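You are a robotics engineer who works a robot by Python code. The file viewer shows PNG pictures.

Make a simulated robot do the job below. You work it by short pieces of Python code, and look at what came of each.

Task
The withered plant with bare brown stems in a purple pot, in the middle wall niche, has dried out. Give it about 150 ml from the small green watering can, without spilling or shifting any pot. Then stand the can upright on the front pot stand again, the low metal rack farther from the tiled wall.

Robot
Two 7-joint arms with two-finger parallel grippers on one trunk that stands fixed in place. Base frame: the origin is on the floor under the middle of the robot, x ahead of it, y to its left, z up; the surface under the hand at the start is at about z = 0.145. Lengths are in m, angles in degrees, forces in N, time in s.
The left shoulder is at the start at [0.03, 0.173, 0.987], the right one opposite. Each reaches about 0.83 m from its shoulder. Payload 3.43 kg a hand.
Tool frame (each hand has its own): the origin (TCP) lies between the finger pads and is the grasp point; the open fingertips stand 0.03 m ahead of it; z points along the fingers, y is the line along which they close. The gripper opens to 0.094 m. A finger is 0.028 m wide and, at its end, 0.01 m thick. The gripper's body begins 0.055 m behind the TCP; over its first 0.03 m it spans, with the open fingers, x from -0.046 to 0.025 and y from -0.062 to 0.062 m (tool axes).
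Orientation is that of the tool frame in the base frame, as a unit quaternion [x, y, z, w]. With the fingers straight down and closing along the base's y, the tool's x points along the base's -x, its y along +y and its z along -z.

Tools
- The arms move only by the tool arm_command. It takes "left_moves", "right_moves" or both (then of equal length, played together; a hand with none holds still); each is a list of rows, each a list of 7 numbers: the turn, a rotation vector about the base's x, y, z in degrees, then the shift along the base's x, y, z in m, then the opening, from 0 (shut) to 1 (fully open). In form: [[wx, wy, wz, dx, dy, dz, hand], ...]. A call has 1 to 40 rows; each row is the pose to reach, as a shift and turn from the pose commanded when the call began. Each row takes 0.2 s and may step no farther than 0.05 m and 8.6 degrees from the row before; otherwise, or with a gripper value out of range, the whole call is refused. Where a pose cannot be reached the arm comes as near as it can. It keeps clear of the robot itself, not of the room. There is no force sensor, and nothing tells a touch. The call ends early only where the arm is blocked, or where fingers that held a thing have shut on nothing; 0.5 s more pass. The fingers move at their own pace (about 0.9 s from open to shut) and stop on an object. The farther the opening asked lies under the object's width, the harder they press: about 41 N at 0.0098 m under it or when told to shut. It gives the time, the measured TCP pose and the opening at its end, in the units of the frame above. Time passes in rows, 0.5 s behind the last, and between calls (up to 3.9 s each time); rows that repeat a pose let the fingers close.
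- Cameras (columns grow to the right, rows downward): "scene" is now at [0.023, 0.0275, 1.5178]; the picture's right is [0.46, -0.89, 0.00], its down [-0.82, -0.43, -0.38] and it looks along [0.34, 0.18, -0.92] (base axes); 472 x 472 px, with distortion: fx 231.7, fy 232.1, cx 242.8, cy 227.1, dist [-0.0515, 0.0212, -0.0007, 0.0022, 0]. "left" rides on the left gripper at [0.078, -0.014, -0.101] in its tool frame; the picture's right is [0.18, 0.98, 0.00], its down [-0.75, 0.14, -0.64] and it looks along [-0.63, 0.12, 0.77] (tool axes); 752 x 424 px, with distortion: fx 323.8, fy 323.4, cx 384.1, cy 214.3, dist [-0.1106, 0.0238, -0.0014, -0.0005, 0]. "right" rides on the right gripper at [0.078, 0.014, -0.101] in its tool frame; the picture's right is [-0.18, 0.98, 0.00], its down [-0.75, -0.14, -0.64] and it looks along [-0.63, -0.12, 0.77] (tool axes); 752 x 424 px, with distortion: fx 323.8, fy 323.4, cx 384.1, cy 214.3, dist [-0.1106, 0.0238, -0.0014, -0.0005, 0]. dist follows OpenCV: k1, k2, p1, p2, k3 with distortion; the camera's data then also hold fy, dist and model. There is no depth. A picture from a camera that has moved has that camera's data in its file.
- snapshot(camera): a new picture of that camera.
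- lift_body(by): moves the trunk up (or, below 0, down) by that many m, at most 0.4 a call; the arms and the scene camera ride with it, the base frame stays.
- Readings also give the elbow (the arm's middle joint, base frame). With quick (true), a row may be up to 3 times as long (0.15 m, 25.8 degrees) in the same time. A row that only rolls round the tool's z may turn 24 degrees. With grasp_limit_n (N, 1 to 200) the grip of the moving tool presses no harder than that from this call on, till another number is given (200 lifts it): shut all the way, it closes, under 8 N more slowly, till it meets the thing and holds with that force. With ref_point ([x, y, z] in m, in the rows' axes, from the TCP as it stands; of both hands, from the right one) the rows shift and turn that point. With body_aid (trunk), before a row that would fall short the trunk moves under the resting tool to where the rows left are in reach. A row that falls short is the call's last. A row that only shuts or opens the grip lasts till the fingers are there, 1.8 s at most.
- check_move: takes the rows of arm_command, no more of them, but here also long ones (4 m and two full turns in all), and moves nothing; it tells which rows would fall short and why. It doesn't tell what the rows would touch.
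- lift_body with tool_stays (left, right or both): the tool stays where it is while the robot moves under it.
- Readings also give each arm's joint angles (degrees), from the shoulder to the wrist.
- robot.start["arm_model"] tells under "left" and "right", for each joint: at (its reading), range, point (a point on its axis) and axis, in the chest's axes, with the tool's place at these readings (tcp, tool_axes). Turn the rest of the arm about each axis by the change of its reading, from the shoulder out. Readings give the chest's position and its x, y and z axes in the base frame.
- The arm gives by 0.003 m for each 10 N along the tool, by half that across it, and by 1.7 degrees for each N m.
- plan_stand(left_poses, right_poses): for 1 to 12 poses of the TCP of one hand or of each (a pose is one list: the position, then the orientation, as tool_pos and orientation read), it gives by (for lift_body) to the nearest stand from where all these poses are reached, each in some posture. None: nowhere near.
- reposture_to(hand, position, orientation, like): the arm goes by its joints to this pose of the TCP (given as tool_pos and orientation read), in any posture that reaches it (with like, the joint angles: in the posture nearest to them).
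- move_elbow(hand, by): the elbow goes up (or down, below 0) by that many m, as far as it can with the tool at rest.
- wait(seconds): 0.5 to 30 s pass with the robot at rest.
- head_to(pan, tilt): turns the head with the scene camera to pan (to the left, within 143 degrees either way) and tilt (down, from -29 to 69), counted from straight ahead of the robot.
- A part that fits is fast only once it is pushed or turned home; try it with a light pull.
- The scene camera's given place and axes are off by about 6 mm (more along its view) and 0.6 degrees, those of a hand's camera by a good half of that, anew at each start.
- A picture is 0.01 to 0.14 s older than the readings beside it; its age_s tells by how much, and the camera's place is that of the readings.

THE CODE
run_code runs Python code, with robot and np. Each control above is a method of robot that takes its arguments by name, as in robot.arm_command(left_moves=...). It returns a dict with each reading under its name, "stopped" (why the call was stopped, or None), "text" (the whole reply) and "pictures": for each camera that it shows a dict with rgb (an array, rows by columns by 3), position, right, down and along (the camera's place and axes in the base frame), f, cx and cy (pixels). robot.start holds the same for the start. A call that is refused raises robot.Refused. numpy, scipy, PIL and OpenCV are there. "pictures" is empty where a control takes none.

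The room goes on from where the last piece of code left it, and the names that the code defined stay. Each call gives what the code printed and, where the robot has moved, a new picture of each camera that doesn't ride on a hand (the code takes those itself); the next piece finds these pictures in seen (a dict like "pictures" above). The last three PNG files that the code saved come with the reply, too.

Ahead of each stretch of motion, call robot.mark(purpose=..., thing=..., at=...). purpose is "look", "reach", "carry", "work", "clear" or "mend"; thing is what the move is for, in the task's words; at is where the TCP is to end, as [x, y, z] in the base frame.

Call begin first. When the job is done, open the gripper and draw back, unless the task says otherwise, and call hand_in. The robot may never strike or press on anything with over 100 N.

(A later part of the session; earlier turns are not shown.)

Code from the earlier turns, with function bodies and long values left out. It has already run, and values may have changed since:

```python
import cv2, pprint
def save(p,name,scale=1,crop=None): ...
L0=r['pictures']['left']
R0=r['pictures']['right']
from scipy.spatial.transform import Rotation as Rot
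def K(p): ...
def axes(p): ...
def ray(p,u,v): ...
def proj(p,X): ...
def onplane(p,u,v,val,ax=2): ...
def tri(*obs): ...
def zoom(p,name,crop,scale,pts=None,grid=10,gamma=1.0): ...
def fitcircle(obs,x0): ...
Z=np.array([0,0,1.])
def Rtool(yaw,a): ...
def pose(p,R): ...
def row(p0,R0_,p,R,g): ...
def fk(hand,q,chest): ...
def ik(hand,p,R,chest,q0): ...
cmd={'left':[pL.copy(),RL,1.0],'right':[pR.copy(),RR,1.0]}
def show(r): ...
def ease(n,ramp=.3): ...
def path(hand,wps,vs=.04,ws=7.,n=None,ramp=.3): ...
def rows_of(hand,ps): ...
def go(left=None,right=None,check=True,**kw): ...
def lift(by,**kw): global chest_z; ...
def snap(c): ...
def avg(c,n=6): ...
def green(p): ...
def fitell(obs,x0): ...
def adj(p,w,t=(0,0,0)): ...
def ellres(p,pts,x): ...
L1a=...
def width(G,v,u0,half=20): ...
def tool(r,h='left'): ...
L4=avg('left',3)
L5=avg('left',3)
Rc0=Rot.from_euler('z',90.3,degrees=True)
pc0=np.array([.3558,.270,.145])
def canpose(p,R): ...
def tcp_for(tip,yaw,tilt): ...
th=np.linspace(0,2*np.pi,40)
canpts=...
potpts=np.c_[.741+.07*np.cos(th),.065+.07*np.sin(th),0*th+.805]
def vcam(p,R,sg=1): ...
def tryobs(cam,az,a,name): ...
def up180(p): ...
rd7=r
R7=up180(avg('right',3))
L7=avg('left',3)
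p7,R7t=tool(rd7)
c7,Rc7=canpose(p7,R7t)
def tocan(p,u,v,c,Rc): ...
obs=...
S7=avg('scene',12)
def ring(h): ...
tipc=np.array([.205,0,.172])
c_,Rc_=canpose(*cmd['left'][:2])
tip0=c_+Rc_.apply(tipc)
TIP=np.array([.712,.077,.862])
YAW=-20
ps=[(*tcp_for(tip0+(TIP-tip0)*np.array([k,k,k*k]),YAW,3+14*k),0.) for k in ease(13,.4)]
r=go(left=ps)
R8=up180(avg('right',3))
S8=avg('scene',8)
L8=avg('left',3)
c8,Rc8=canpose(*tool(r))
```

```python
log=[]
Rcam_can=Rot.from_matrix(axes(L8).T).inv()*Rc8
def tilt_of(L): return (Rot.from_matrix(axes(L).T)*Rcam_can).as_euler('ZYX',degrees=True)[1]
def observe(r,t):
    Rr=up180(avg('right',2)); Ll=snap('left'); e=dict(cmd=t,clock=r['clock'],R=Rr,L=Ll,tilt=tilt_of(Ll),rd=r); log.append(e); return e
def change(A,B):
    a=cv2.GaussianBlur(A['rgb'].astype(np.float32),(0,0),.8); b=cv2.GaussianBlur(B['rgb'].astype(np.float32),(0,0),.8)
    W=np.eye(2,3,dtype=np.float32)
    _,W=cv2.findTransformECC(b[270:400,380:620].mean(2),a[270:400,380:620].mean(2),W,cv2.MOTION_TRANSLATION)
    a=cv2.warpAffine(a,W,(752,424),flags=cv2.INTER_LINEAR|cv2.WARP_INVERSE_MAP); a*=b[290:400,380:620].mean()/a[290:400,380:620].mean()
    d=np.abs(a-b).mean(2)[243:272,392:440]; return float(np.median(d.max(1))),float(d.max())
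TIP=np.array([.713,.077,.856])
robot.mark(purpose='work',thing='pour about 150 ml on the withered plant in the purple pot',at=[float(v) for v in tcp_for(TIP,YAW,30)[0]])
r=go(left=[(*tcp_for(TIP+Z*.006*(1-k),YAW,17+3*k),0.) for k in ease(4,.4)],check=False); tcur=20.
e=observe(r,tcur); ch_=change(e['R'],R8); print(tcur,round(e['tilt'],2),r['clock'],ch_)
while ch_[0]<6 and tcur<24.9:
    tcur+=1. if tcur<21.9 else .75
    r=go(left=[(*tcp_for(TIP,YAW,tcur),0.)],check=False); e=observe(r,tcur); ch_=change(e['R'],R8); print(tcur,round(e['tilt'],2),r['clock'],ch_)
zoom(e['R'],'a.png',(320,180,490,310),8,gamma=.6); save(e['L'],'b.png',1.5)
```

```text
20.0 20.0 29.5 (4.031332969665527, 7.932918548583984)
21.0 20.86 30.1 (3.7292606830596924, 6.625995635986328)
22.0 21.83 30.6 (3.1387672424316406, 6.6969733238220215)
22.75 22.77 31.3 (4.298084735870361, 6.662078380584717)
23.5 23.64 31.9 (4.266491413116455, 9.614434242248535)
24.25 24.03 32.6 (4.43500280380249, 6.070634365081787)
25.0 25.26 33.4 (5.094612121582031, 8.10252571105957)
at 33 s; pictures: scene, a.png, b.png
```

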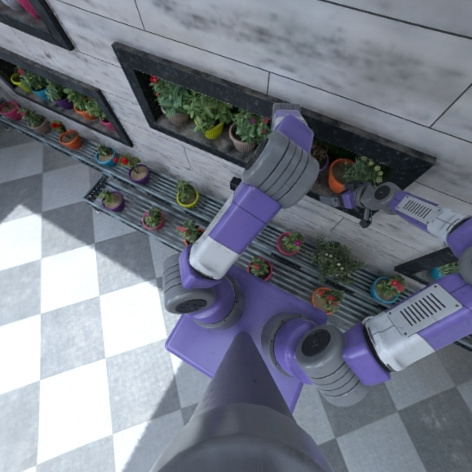

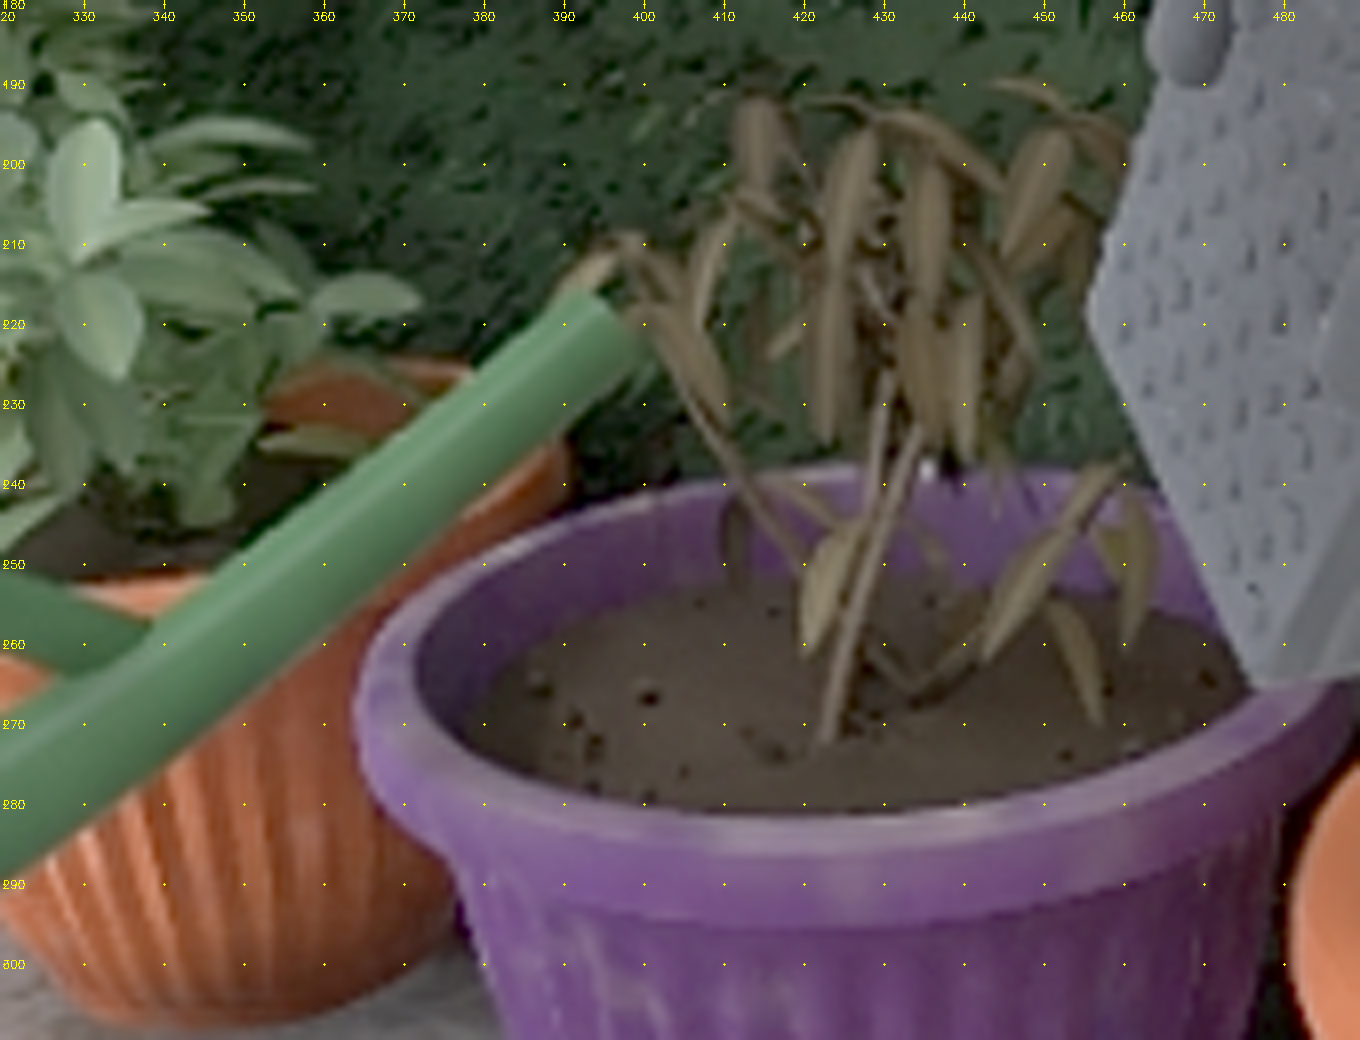

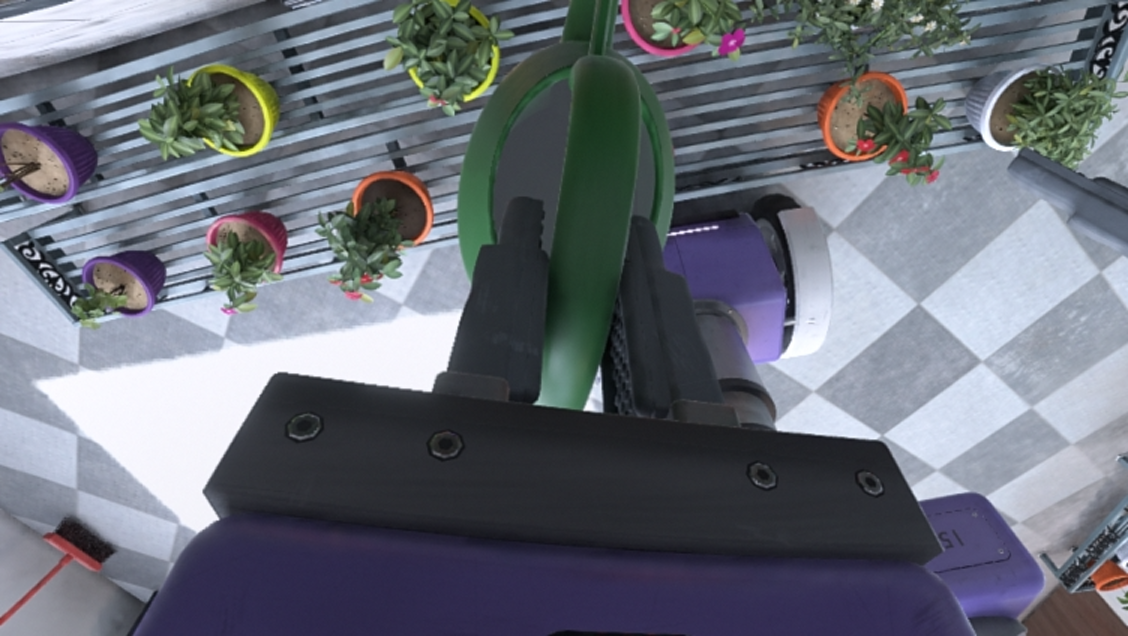

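```python
print([change(log[i+1]['R'],log[i]['R']) for i in range(len(log)-1)])
ref=up180(avg('right',3)); ch_=change(ref,log[-1]['R']); print('now',ch_)
while ch_[0]<3.5 and ch_[1]<9 and tcur<28.9:
    tcur+=.5
    r=go(left=[(*tcp_for(TIP,YAW,tcur),0.)],check=False); e=observe(r,tcur); ch_=change(e['R'],ref); ref=e['R']; print(tcur,round(e['tilt'],2),r['clock'],ch_)
zoom(e['R'],'a.png',(320,180,490,310),8,gamma=.6); save(e['L'],'b.png',1.5); print(r['left_joint angles'])
```

```text
[(4.442746639251709, 9.640289306640625), (3.1769039630889893, 7.702735424041748), (3.6605803966522217, 6.028031826019287), (3.124129056930542, 7.242642879486084), (4.145238399505615, 6.904796123504639), (3.5150649547576904, 6.3870110511779785)]
now (1.0461031198501587, 1.3037490844726562)
25.5 25.63 34.6 (1.2595704793930054, 2.079690933227539)
26.0 25.95 35.2 (4.338168621063232, 6.7082953453063965)
[-45.5, 54.9, -64.4, 91.7, -144.2, -56.4, -43.9]
at 35 s; pictures: scene, a.png, b.png
```

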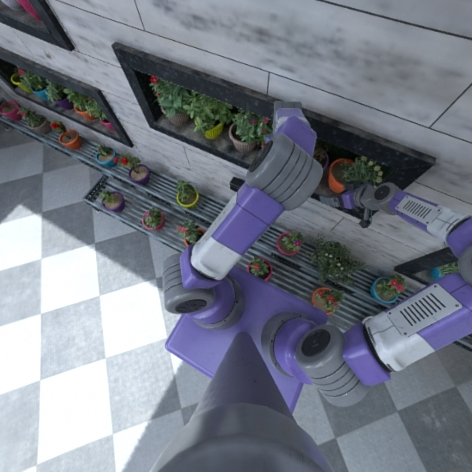

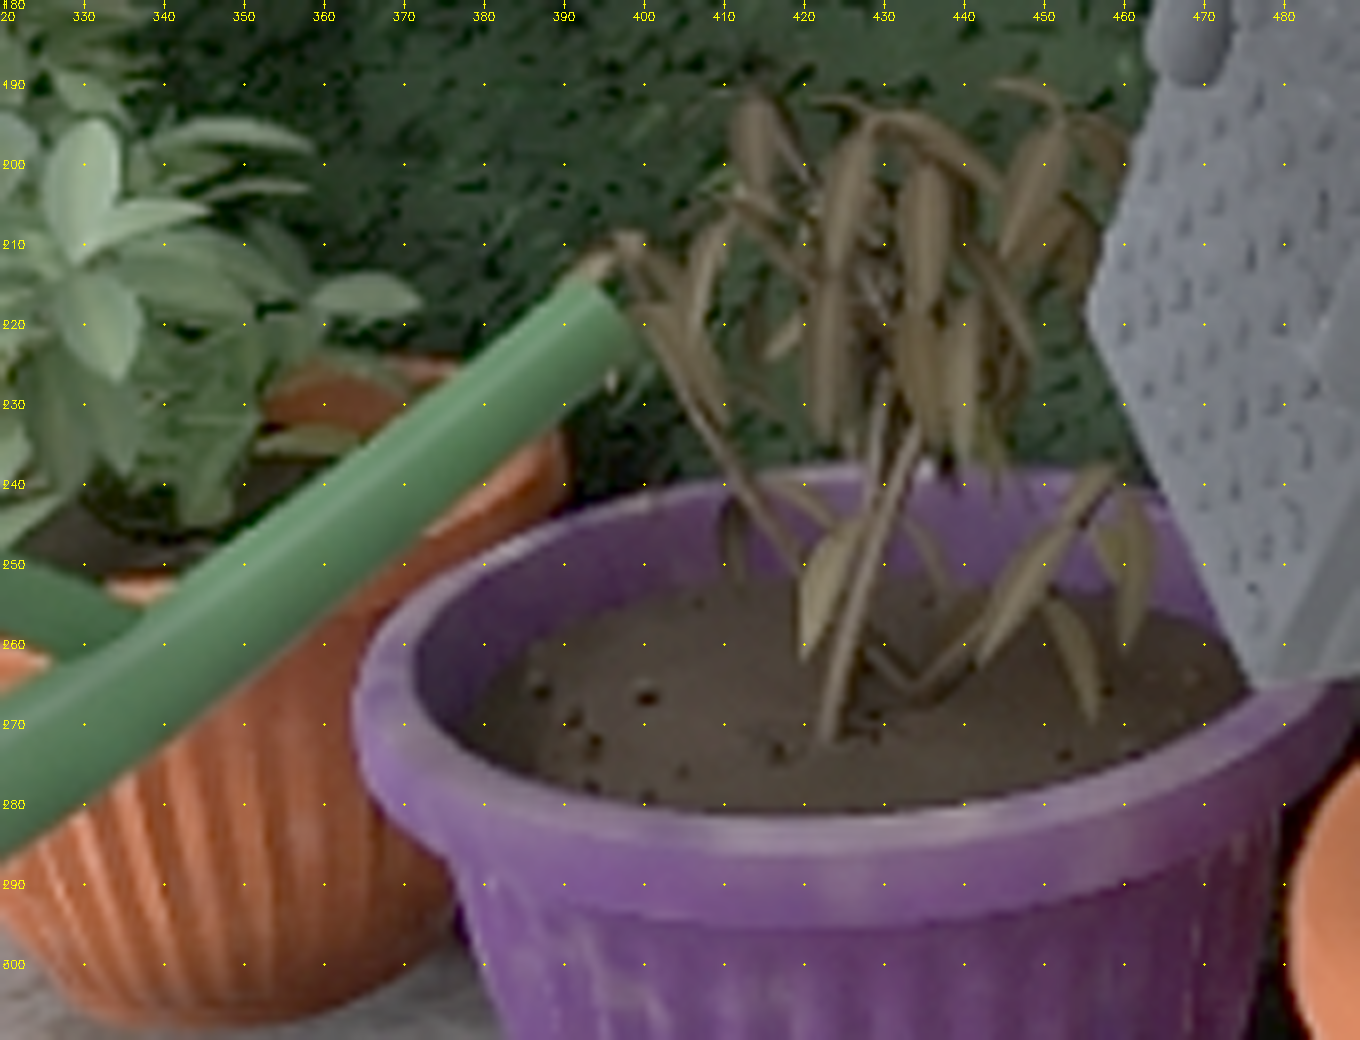

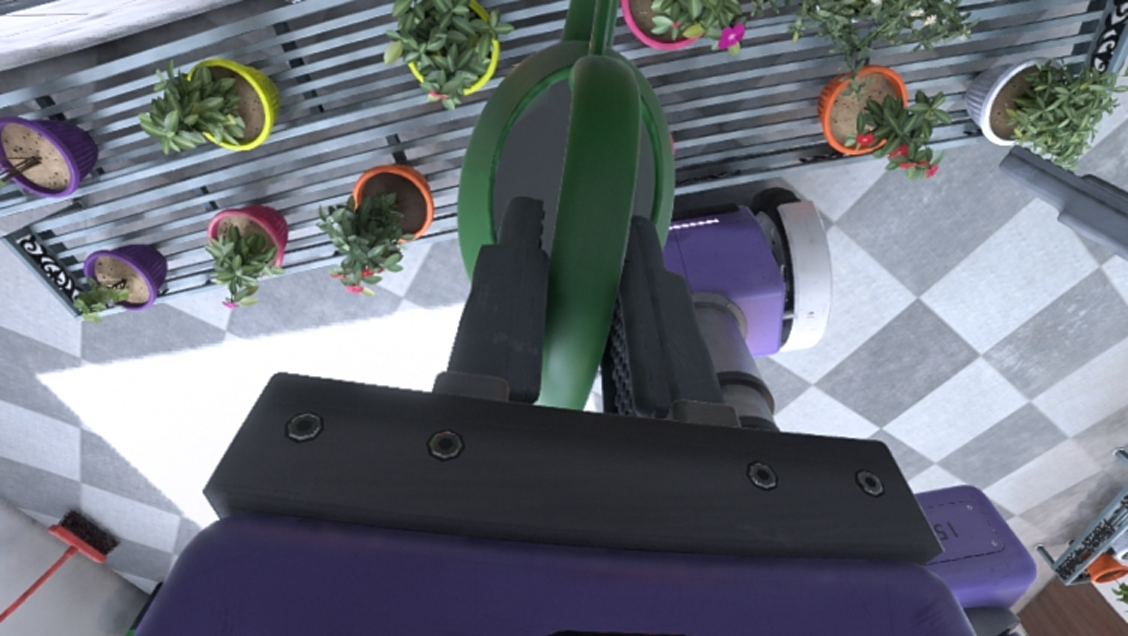

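```python
REF=dict(log[-1]['R']); REF['rgb']=np.mean([e['R']['rgb'] for e in log[-6:]],0)
print([np.round(change(e['R'],REF),1).tolist() for e in log])
def strip(es,name,crop=(370,205,450,290),sc=4):
    ims=[]
    for e in es:
        im=e['R']['rgb'][crop[1]:crop[3],crop[0]:crop[2]]; im=(255*(im/255.)**.6).astype(np.uint8); im=cv2.resize(im,None,fx=sc,fy=sc,interpolation=cv2.INTER_CUBIC).copy()
        cv2.putText(im,'%.2f/%.2f t=%.1f'%(e['cmd'],e['tilt'],e['clock']),(4,14),0,.5,(255,255,0),1); ims.append(im)
    while len(ims)%4: ims.append(ims[0]*0)
    save(np.vstack([np.hstack(ims[i:i+4]) for i in range(0,len(ims),4)]),name)
ch_=change(up180(avg('right',2)),REF); print('now',ch_)
while ch_[0]<4.5 and ch_[1]<9 and tcur<28.4:
    tcur+=.5
    r=go(left=[(*tcp_for(TIP,YAW,tcur),0.)],check=False); e=observe(r,tcur); ch_=change(e['R'],REF); print(tcur,round(e['tilt'],2),r['clock'],ch_)
strip(log[-8:],'a.png'); print(r['left_joint angles'])
```

```text
[[4.7, 7.2], [3.0, 4.6], [3.4, 6.2], [1.9, 4.2], [2.6, 5.6], [2.6, 4.0], [2.4, 3.0], [2.1, 3.6], [3.2, 5.7]]
now (3.161839723587036, 5.398486614227295)
26.5 26.48 35.7 (5.577636241912842, 28.57307243347168)
[-45.3, 55.3, -64.5, 90.7, -144.5, -57.5, -43.3]
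at 36 s; pictures: scene, a.png
```

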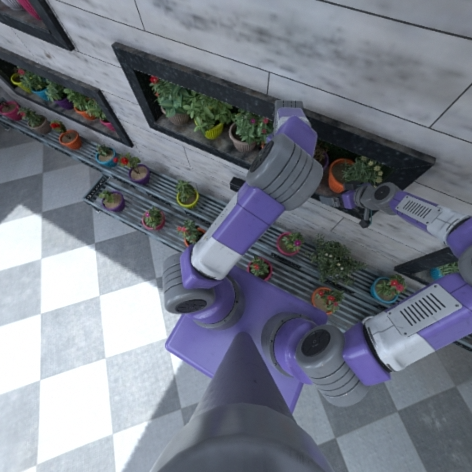

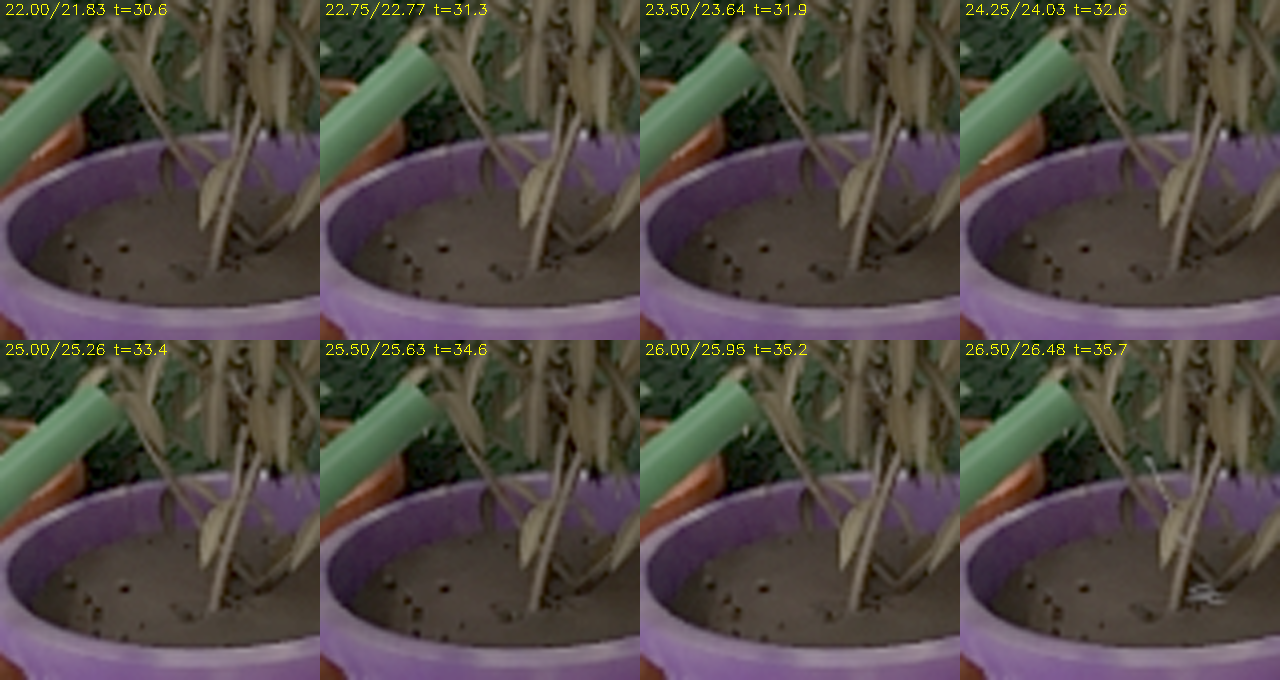

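```python
rr=robot.snapshot(camera='right'); print({k:v for k,v in rr.items() if k!='pictures'})
e2=observe(dict(clock=-1),tcur)
zoom(log[-2]['R'],'a.png',(370,200,470,290),11,gamma=.6); zoom(e2['R'],'b.png',(370,200,470,290),11,gamma=.6)
print('land',onplane(e2['R'],431.5,269.5,.785), e2['tilt'])
def vol(tilt,a=.0705,b=.048,lip=(.207,.170)):
    zz=np.arange(.002,.134,.0005)+.00025; sc=np.interp(zz,[0,.086,.093,.127,.134],[1,1,.975,.63,.63])
    xl=lip[0]+(zz-lip[1])/np.tan(np.radians(tilt))   # water where x>xl
    u=np.clip(xl/(a*sc),-1,1); return float((a*b*sc**2*(np.arccos(u)-u*np.sqrt(1-u*u))).sum()*.0005*1e6)
for t in np.arange(25.5,31.1,.5): print(t,round(vol(t)),round(vol(26.2)-vol(t)))
```

```text
{'stopped': None, 'text': 'taken', 'taken': ''}
land [0.75213097 0.06038474 0.785     ] 26.47552361615905
25.5 733 -32
26.0 710 -9
26.5 687 14
27.0 663 38
27.5 640 62
28.0 615 86
28.5 591 110
29.0 566 135
29.5 541 160
30.0 515 186
30.5 490 211
31.0 464 237
at 36 s; pictures: a.png, b.png
```

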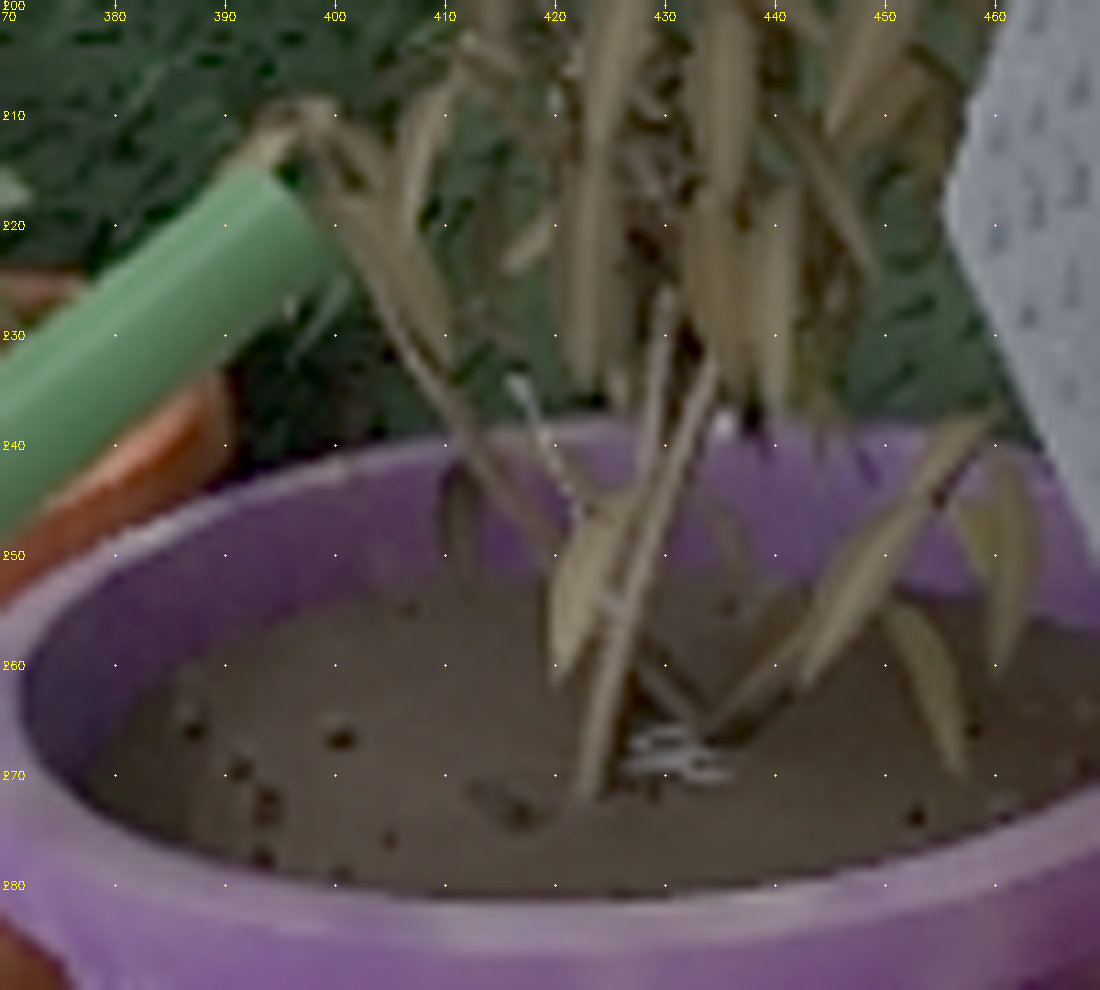

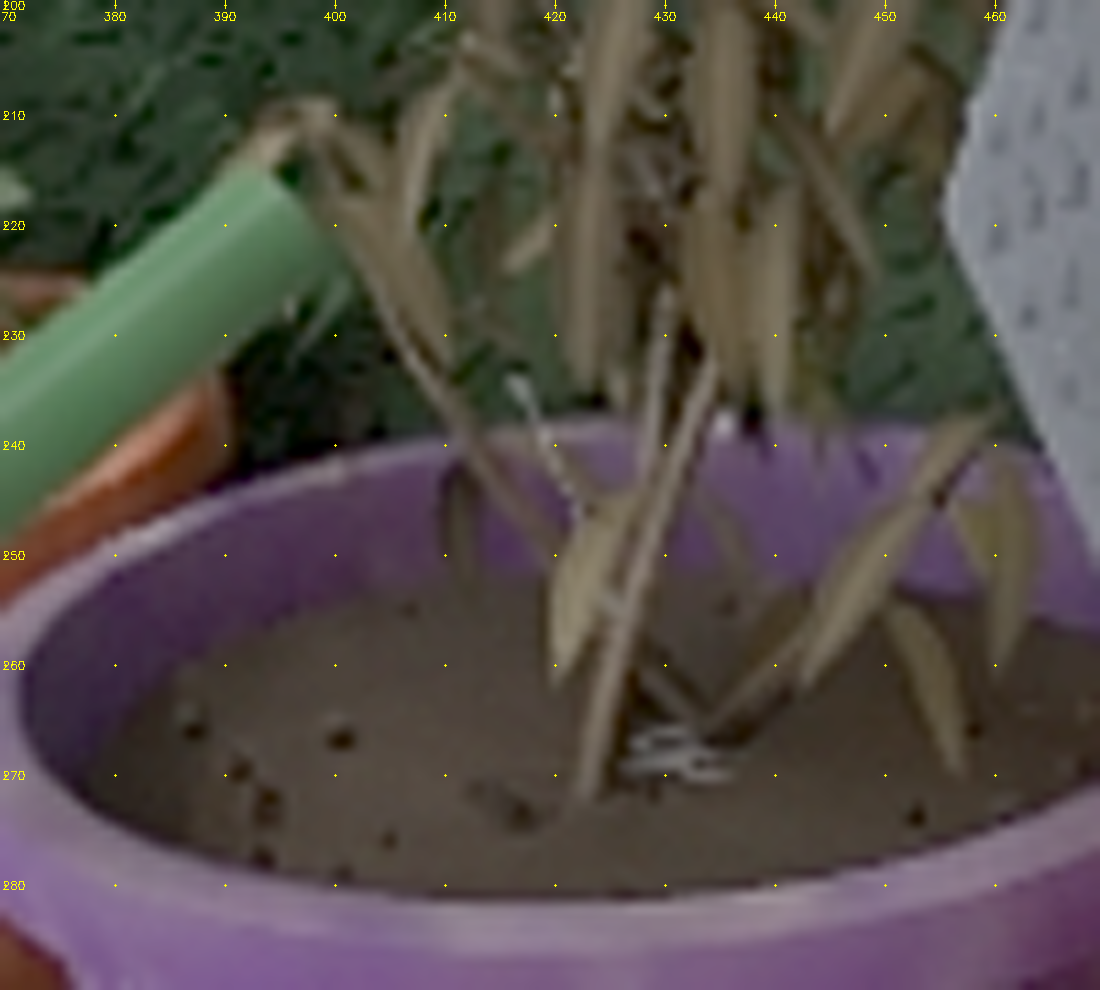

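```python
fw=np.array([np.cos(np.radians(YAW)),np.sin(np.radians(YAW)),0])
def ramp(t1,n,tip1=None):
    global tcur,TIP
    tip1=TIP if tip1 is None else np.array(tip1)
    r=go(left=[(*tcp_for(TIP+(tip1-TIP)*k,YAW,tcur+(t1-tcur)*k),0.) for k in np.arange(1,n+1)/n],check=False)
    tcur=t1; TIP=tip1; e=observe(r,tcur); print(tcur,round(e['tilt'],2),r['clock'],change(e['R'],REF)); return e
e=ramp(27.5,5,TIP-.006*fw-.003*Z)
zoom(e['R'],'a.png',(350,200,480,300),10,gamma=.6)
```

```text
27.5 27.58 37.3 (6.4039835929870605, 24.95104217529297)
at 37 s; pictures: scene, a.png
```

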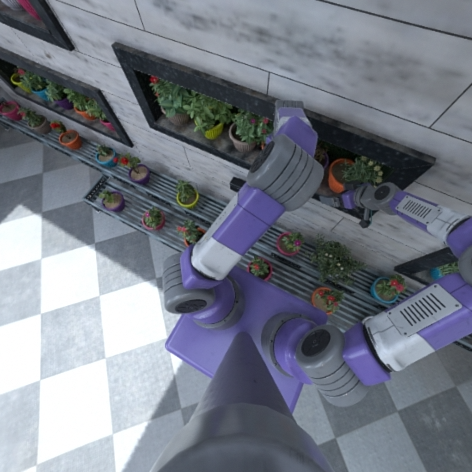

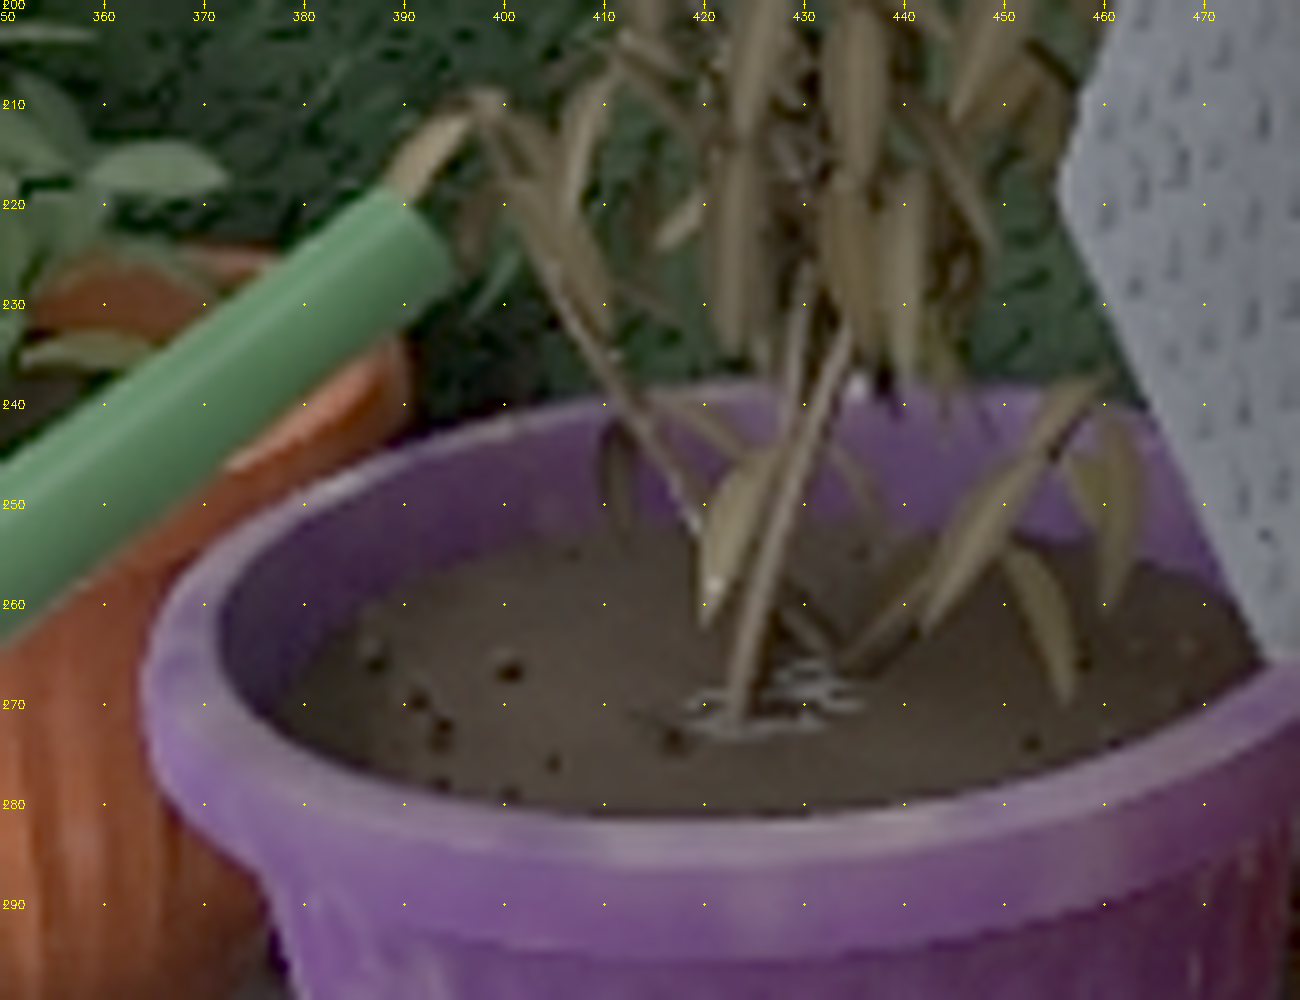

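```python
def diffim(A,B=None,crop=(380,210,450,285),sc=9,gain=5):
    B=B or REF; a=A['rgb'].astype(np.float32); b=B['rgb'].astype(np.float32)
    W=np.eye(2,3,dtype=np.float32)
    _,W=cv2.findTransformECC(b[285:400,380:620].mean(2),a[285:400,380:620].mean(2),W,cv2.MOTION_TRANSLATION)
    b=cv2.warpAffine(b,W,(752,424),flags=cv2.INTER_CUBIC); a*=b[290:400,380:620].mean()/a[290:400,380:620].mean()
    d=(a-b)[crop[1]:crop[3],crop[0]:crop[2]]
    return cv2.resize(np.clip(110+gain*d,0,255).astype(np.uint8),None,fx=sc,fy=sc,interpolation=cv2.INTER_NEAREST)
save(np.hstack([diffim(log[-2]['R']),diffim(log[-1]['R'])]),'a.png')
save(np.hstack([diffim(log[i]['R'],sc=5) for i in (5,6,7,8)]),'b.png')
```

```text
at 37 s; pictures: a.png, b.png
```

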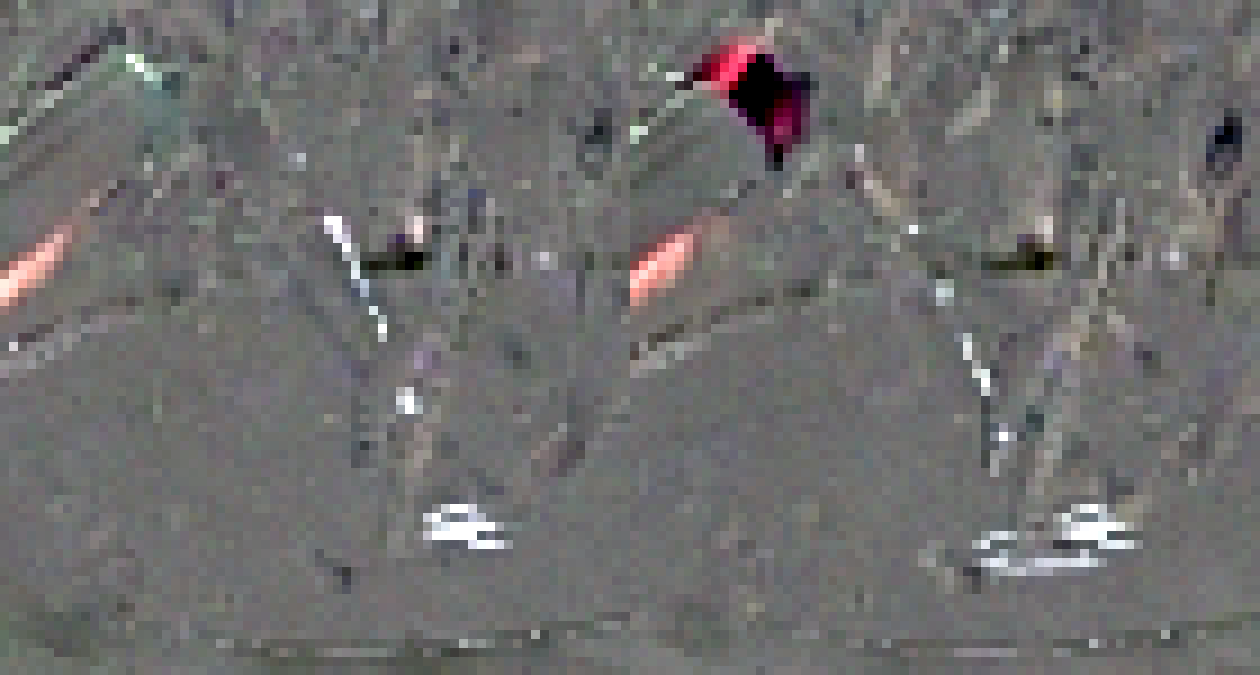

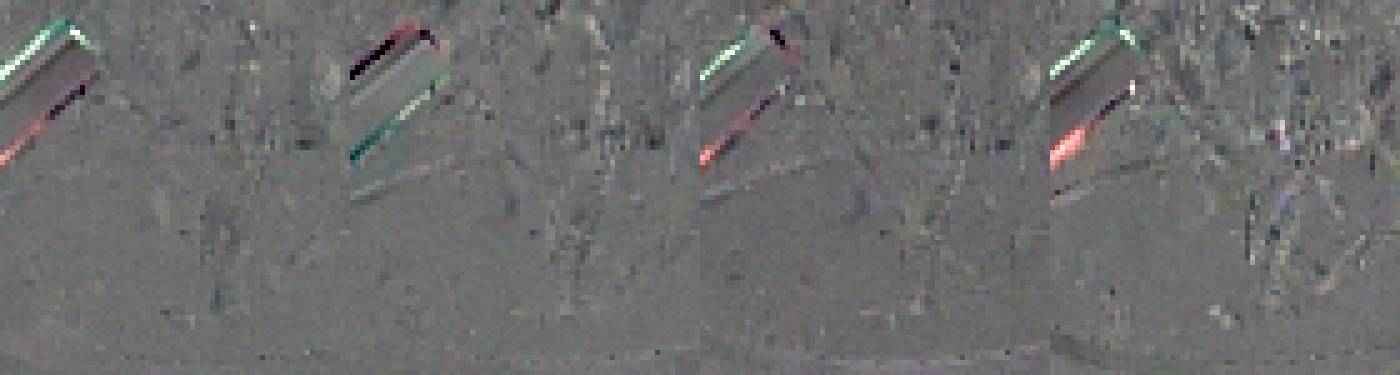

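```python
def hold(sec):
    r=robot.wait(seconds=sec); e=observe(r,tcur); print(tcur,round(e['tilt'],2),r['clock'],change(e['R'],REF)); return e
for i in range(4): hold(1.)
strip(log[-4:],'a.png'); save(np.hstack([diffim(e['R'],sc=5) for e in log[-4:]]),'b.png')
```

```text
27.5 27.59 38.3 (2.969507932662964, 23.79346466064453)
27.5 27.59 39.3 (2.7529356479644775, 20.275747299194336)
27.5 27.59 40.3 (2.6670780181884766, 19.283708572387695)
27.5 27.59 41.3 (2.7921268939971924, 16.91607666015625)
at 41 s; pictures: scene, a.png, b.png
```

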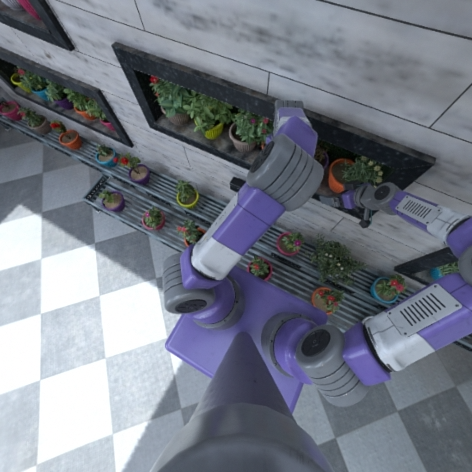

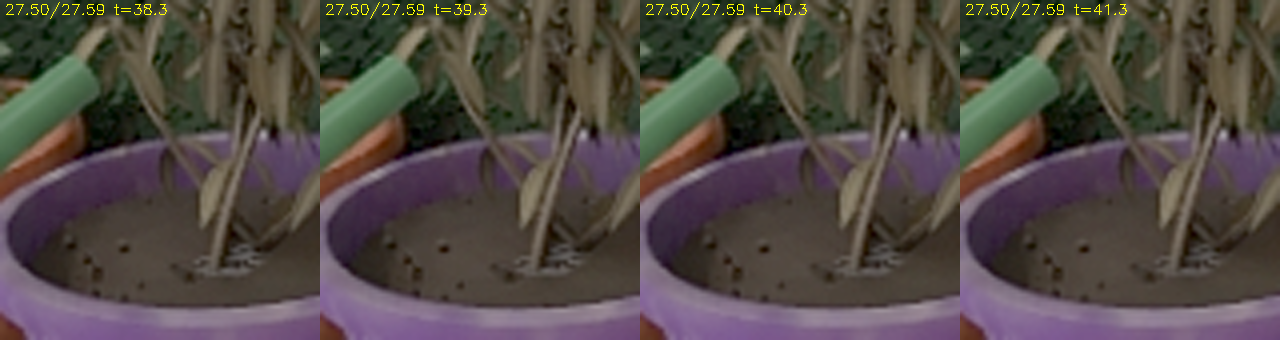

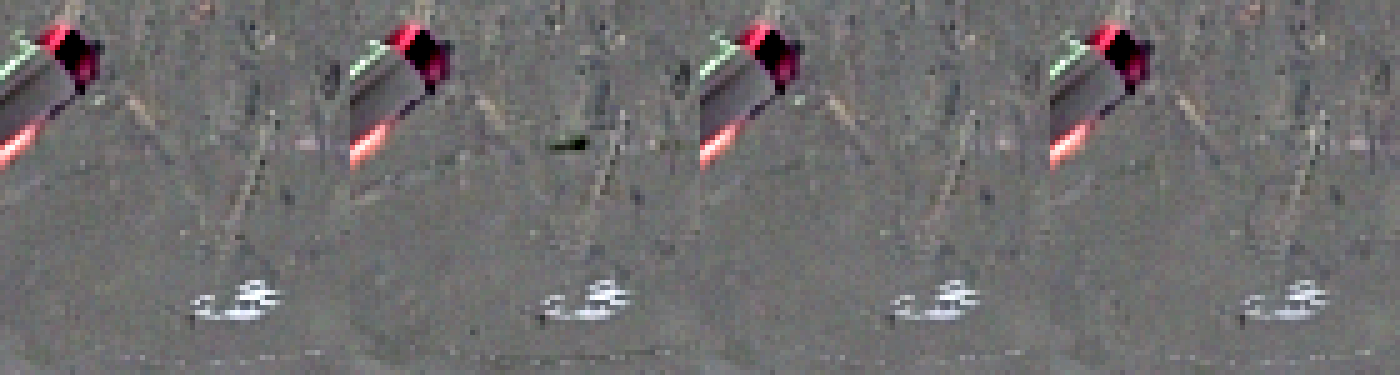

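```python
def enh(p,crop=(320,40,455,170),sc=4,lo=40,hi=110):
    im=p['rgb'][crop[1]:crop[3],crop[0]:crop[2]].astype(float); im=np.clip((im-lo)/(hi-lo),0,1)*255
    return cv2.resize(im.astype(np.uint8),None,fx=sc,fy=sc,interpolation=cv2.INTER_CUBIC)
Lnow=avg('left',6)
save(np.vstack([np.hstack([enh(L4),enh(L5),enh(L7)]),np.hstack([enh(L8),enh(log[8]['L']),enh(Lnow)])]),'a.png')
zoom(log[-1]['R'],'b.png',(0,0,752,424),2,grid=0,gamma=.6)
zoom(log[-1]['R'],'c.png',(400,250,455,285),22,grid=5,gamma=.6)
for e in log: print(e['cmd'],round(e['tilt'],2),e['clock'],e['rd'].get('left_tool_pos'),e['rd'].get('left_joint angles'))
```

```text
20.0 20.0 29.5 [0.5081, 0.1523, 0.9562] [-43.8, 48.9, -57.7, 101.3, -144.7, -41.8, -46.6]
21.0 20.86 30.1 [0.5087, 0.1515, 0.9591] [-43.8, 49.2, -58.2, 99.8, -145.3, -44.0, -45.7]
22.0 21.83 30.6 [0.5101, 0.1513, 0.9642] [-44.2, 49.9, -58.9, 98.6, -146.1, -45.8, -44.6]
22.75 22.77 31.3 [0.5118, 0.1513, 0.9655] [-44.0, 50.5, -59.2, 96.9, -146.7, -47.9, -43.7]
23.5 23.64 31.9 [0.5127, 0.1501, 0.9694] [-45.3, 52.4, -62.0, 95.7, -144.6, -50.6, -44.7]
24.25 24.03 32.6 [0.5155, 0.1488, 0.9721] [-45.2, 52.7, -62.2, 94.8, -145.0, -51.7, -44.2]
25.0 25.26 33.4 [0.5166, 0.1484, 0.9743] [-44.9, 53.4, -62.4, 93.0, -145.6, -53.9, -43.2]
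25.5 25.63 34.6 [0.5159, 0.1481, 0.9764] [-45.0, 53.5, -62.7, 92.5, -146.0, -54.8, -42.8]
26.0 25.95 35.2 [0.5175, 0.1485, 0.9791] [-45.5, 54.9, -64.4, 91.7, -144.2, -56.4, -43.9]
26.5 26.48 35.7 [0.5178, 0.1473, 0.979] [-45.3, 55.3, -64.5, 90.7, -144.5, -57.5, -43.3]
26.5 26.48 -1 None None
27.5 27.58 37.3 [0.5144, 0.1492, 0.9805] [-45.6, 55.3, -64.9, 90.9, -145.1, -58.3, -43.0]
27.5 27.59 38.3 [0.5143, 0.1495, 0.9805] [-45.6, 55.3, -64.9, 90.9, -145.1, -58.3, -43.0]
27.5 27.59 39.3 [0.5143, 0.1495, 0.9805] [-45.6, 55.3, -64.9, 90.9, -145.1, -58.3, -43.0]
27.5 27.59 40.3 [0.5143, 0.1494, 0.9805] [-45.6, 55.3, -64.9, 90.9, -145.1, -58.3, -43.0]
27.5 27.59 41.3 [0.5143, 0.1495, 0.9805] [-45.6, 55.3, -64.9, 90.9, -145.1, -58.3, -43.0]
at 41 s; pictures: a.png, b.png, c.png
```

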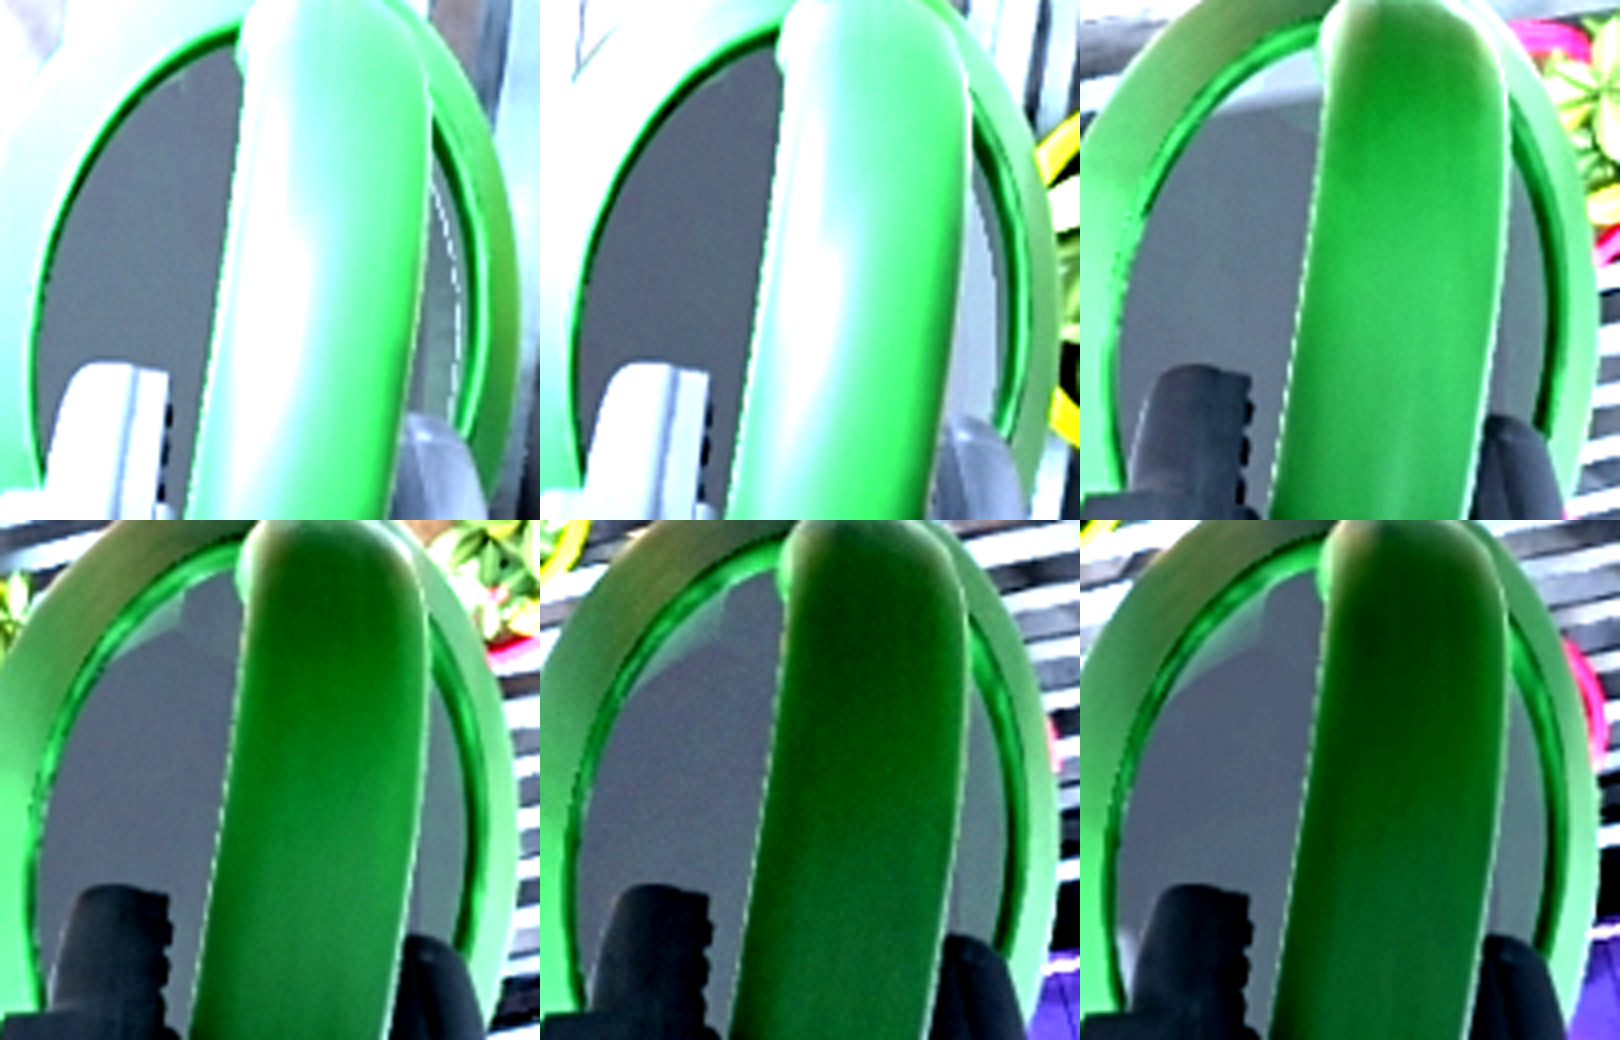

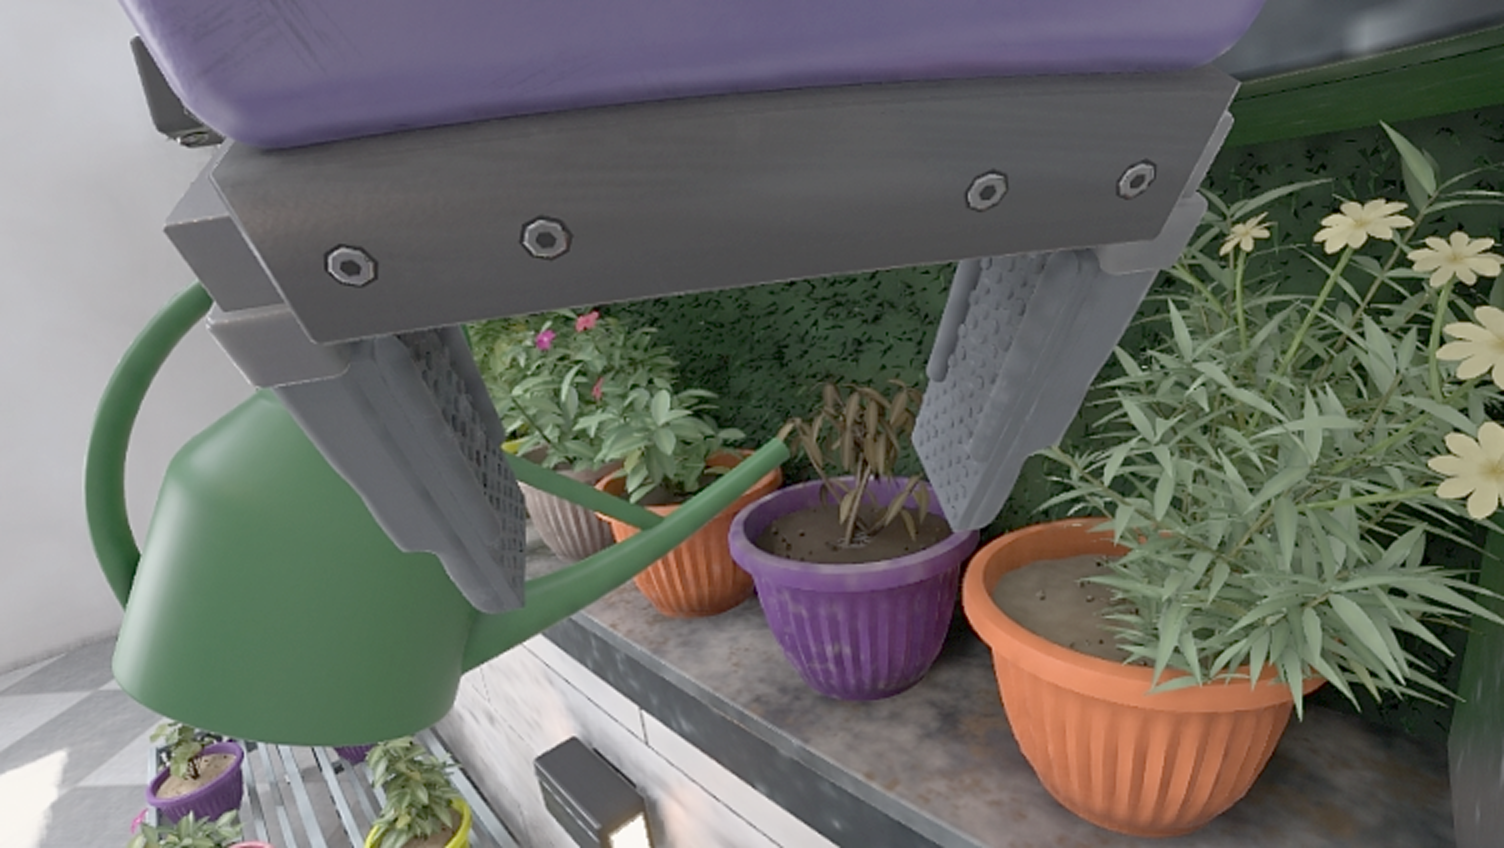

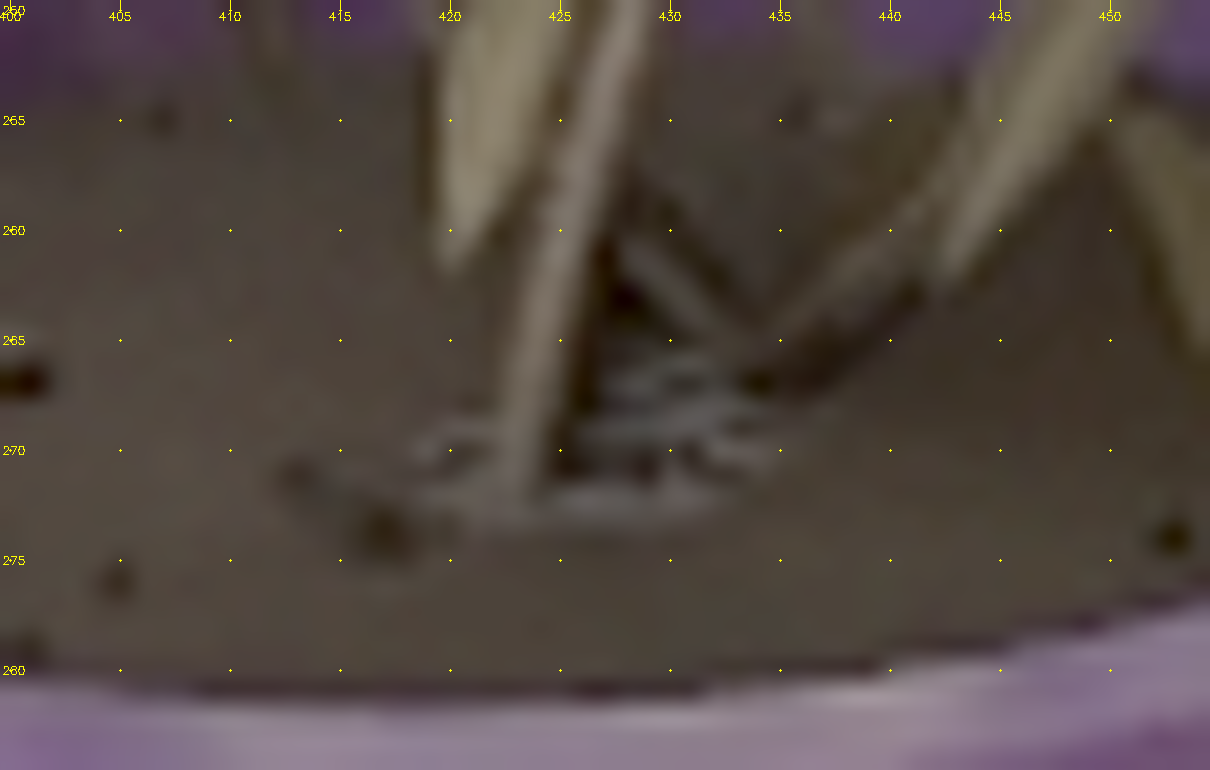

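```python
e=ramp(28.5,2)
for i in range(3):
    if change(log[-1]['R'],REF)[0]<3.6 and i>0: break
    hold(.5)
es=[e for e in log if e['cmd']==28.5]
strip(es,'a.png',sc=5); save(np.hstack([diffim(e['R'],sc=6) for e in es]),'b.png')
```

```text
28.5 28.39 42.0 (29.008005142211914, 36.33267593383789)
28.5 28.4 43.5 (10.466706275939941, 22.60999870300293)
28.5 28.4 44.9 (9.95118236541748, 27.076387405395508)
28.5 28.4 45.4 (3.781346559524536, 18.762725830078125)
at 45 s; pictures: scene, a.png, b.png
```

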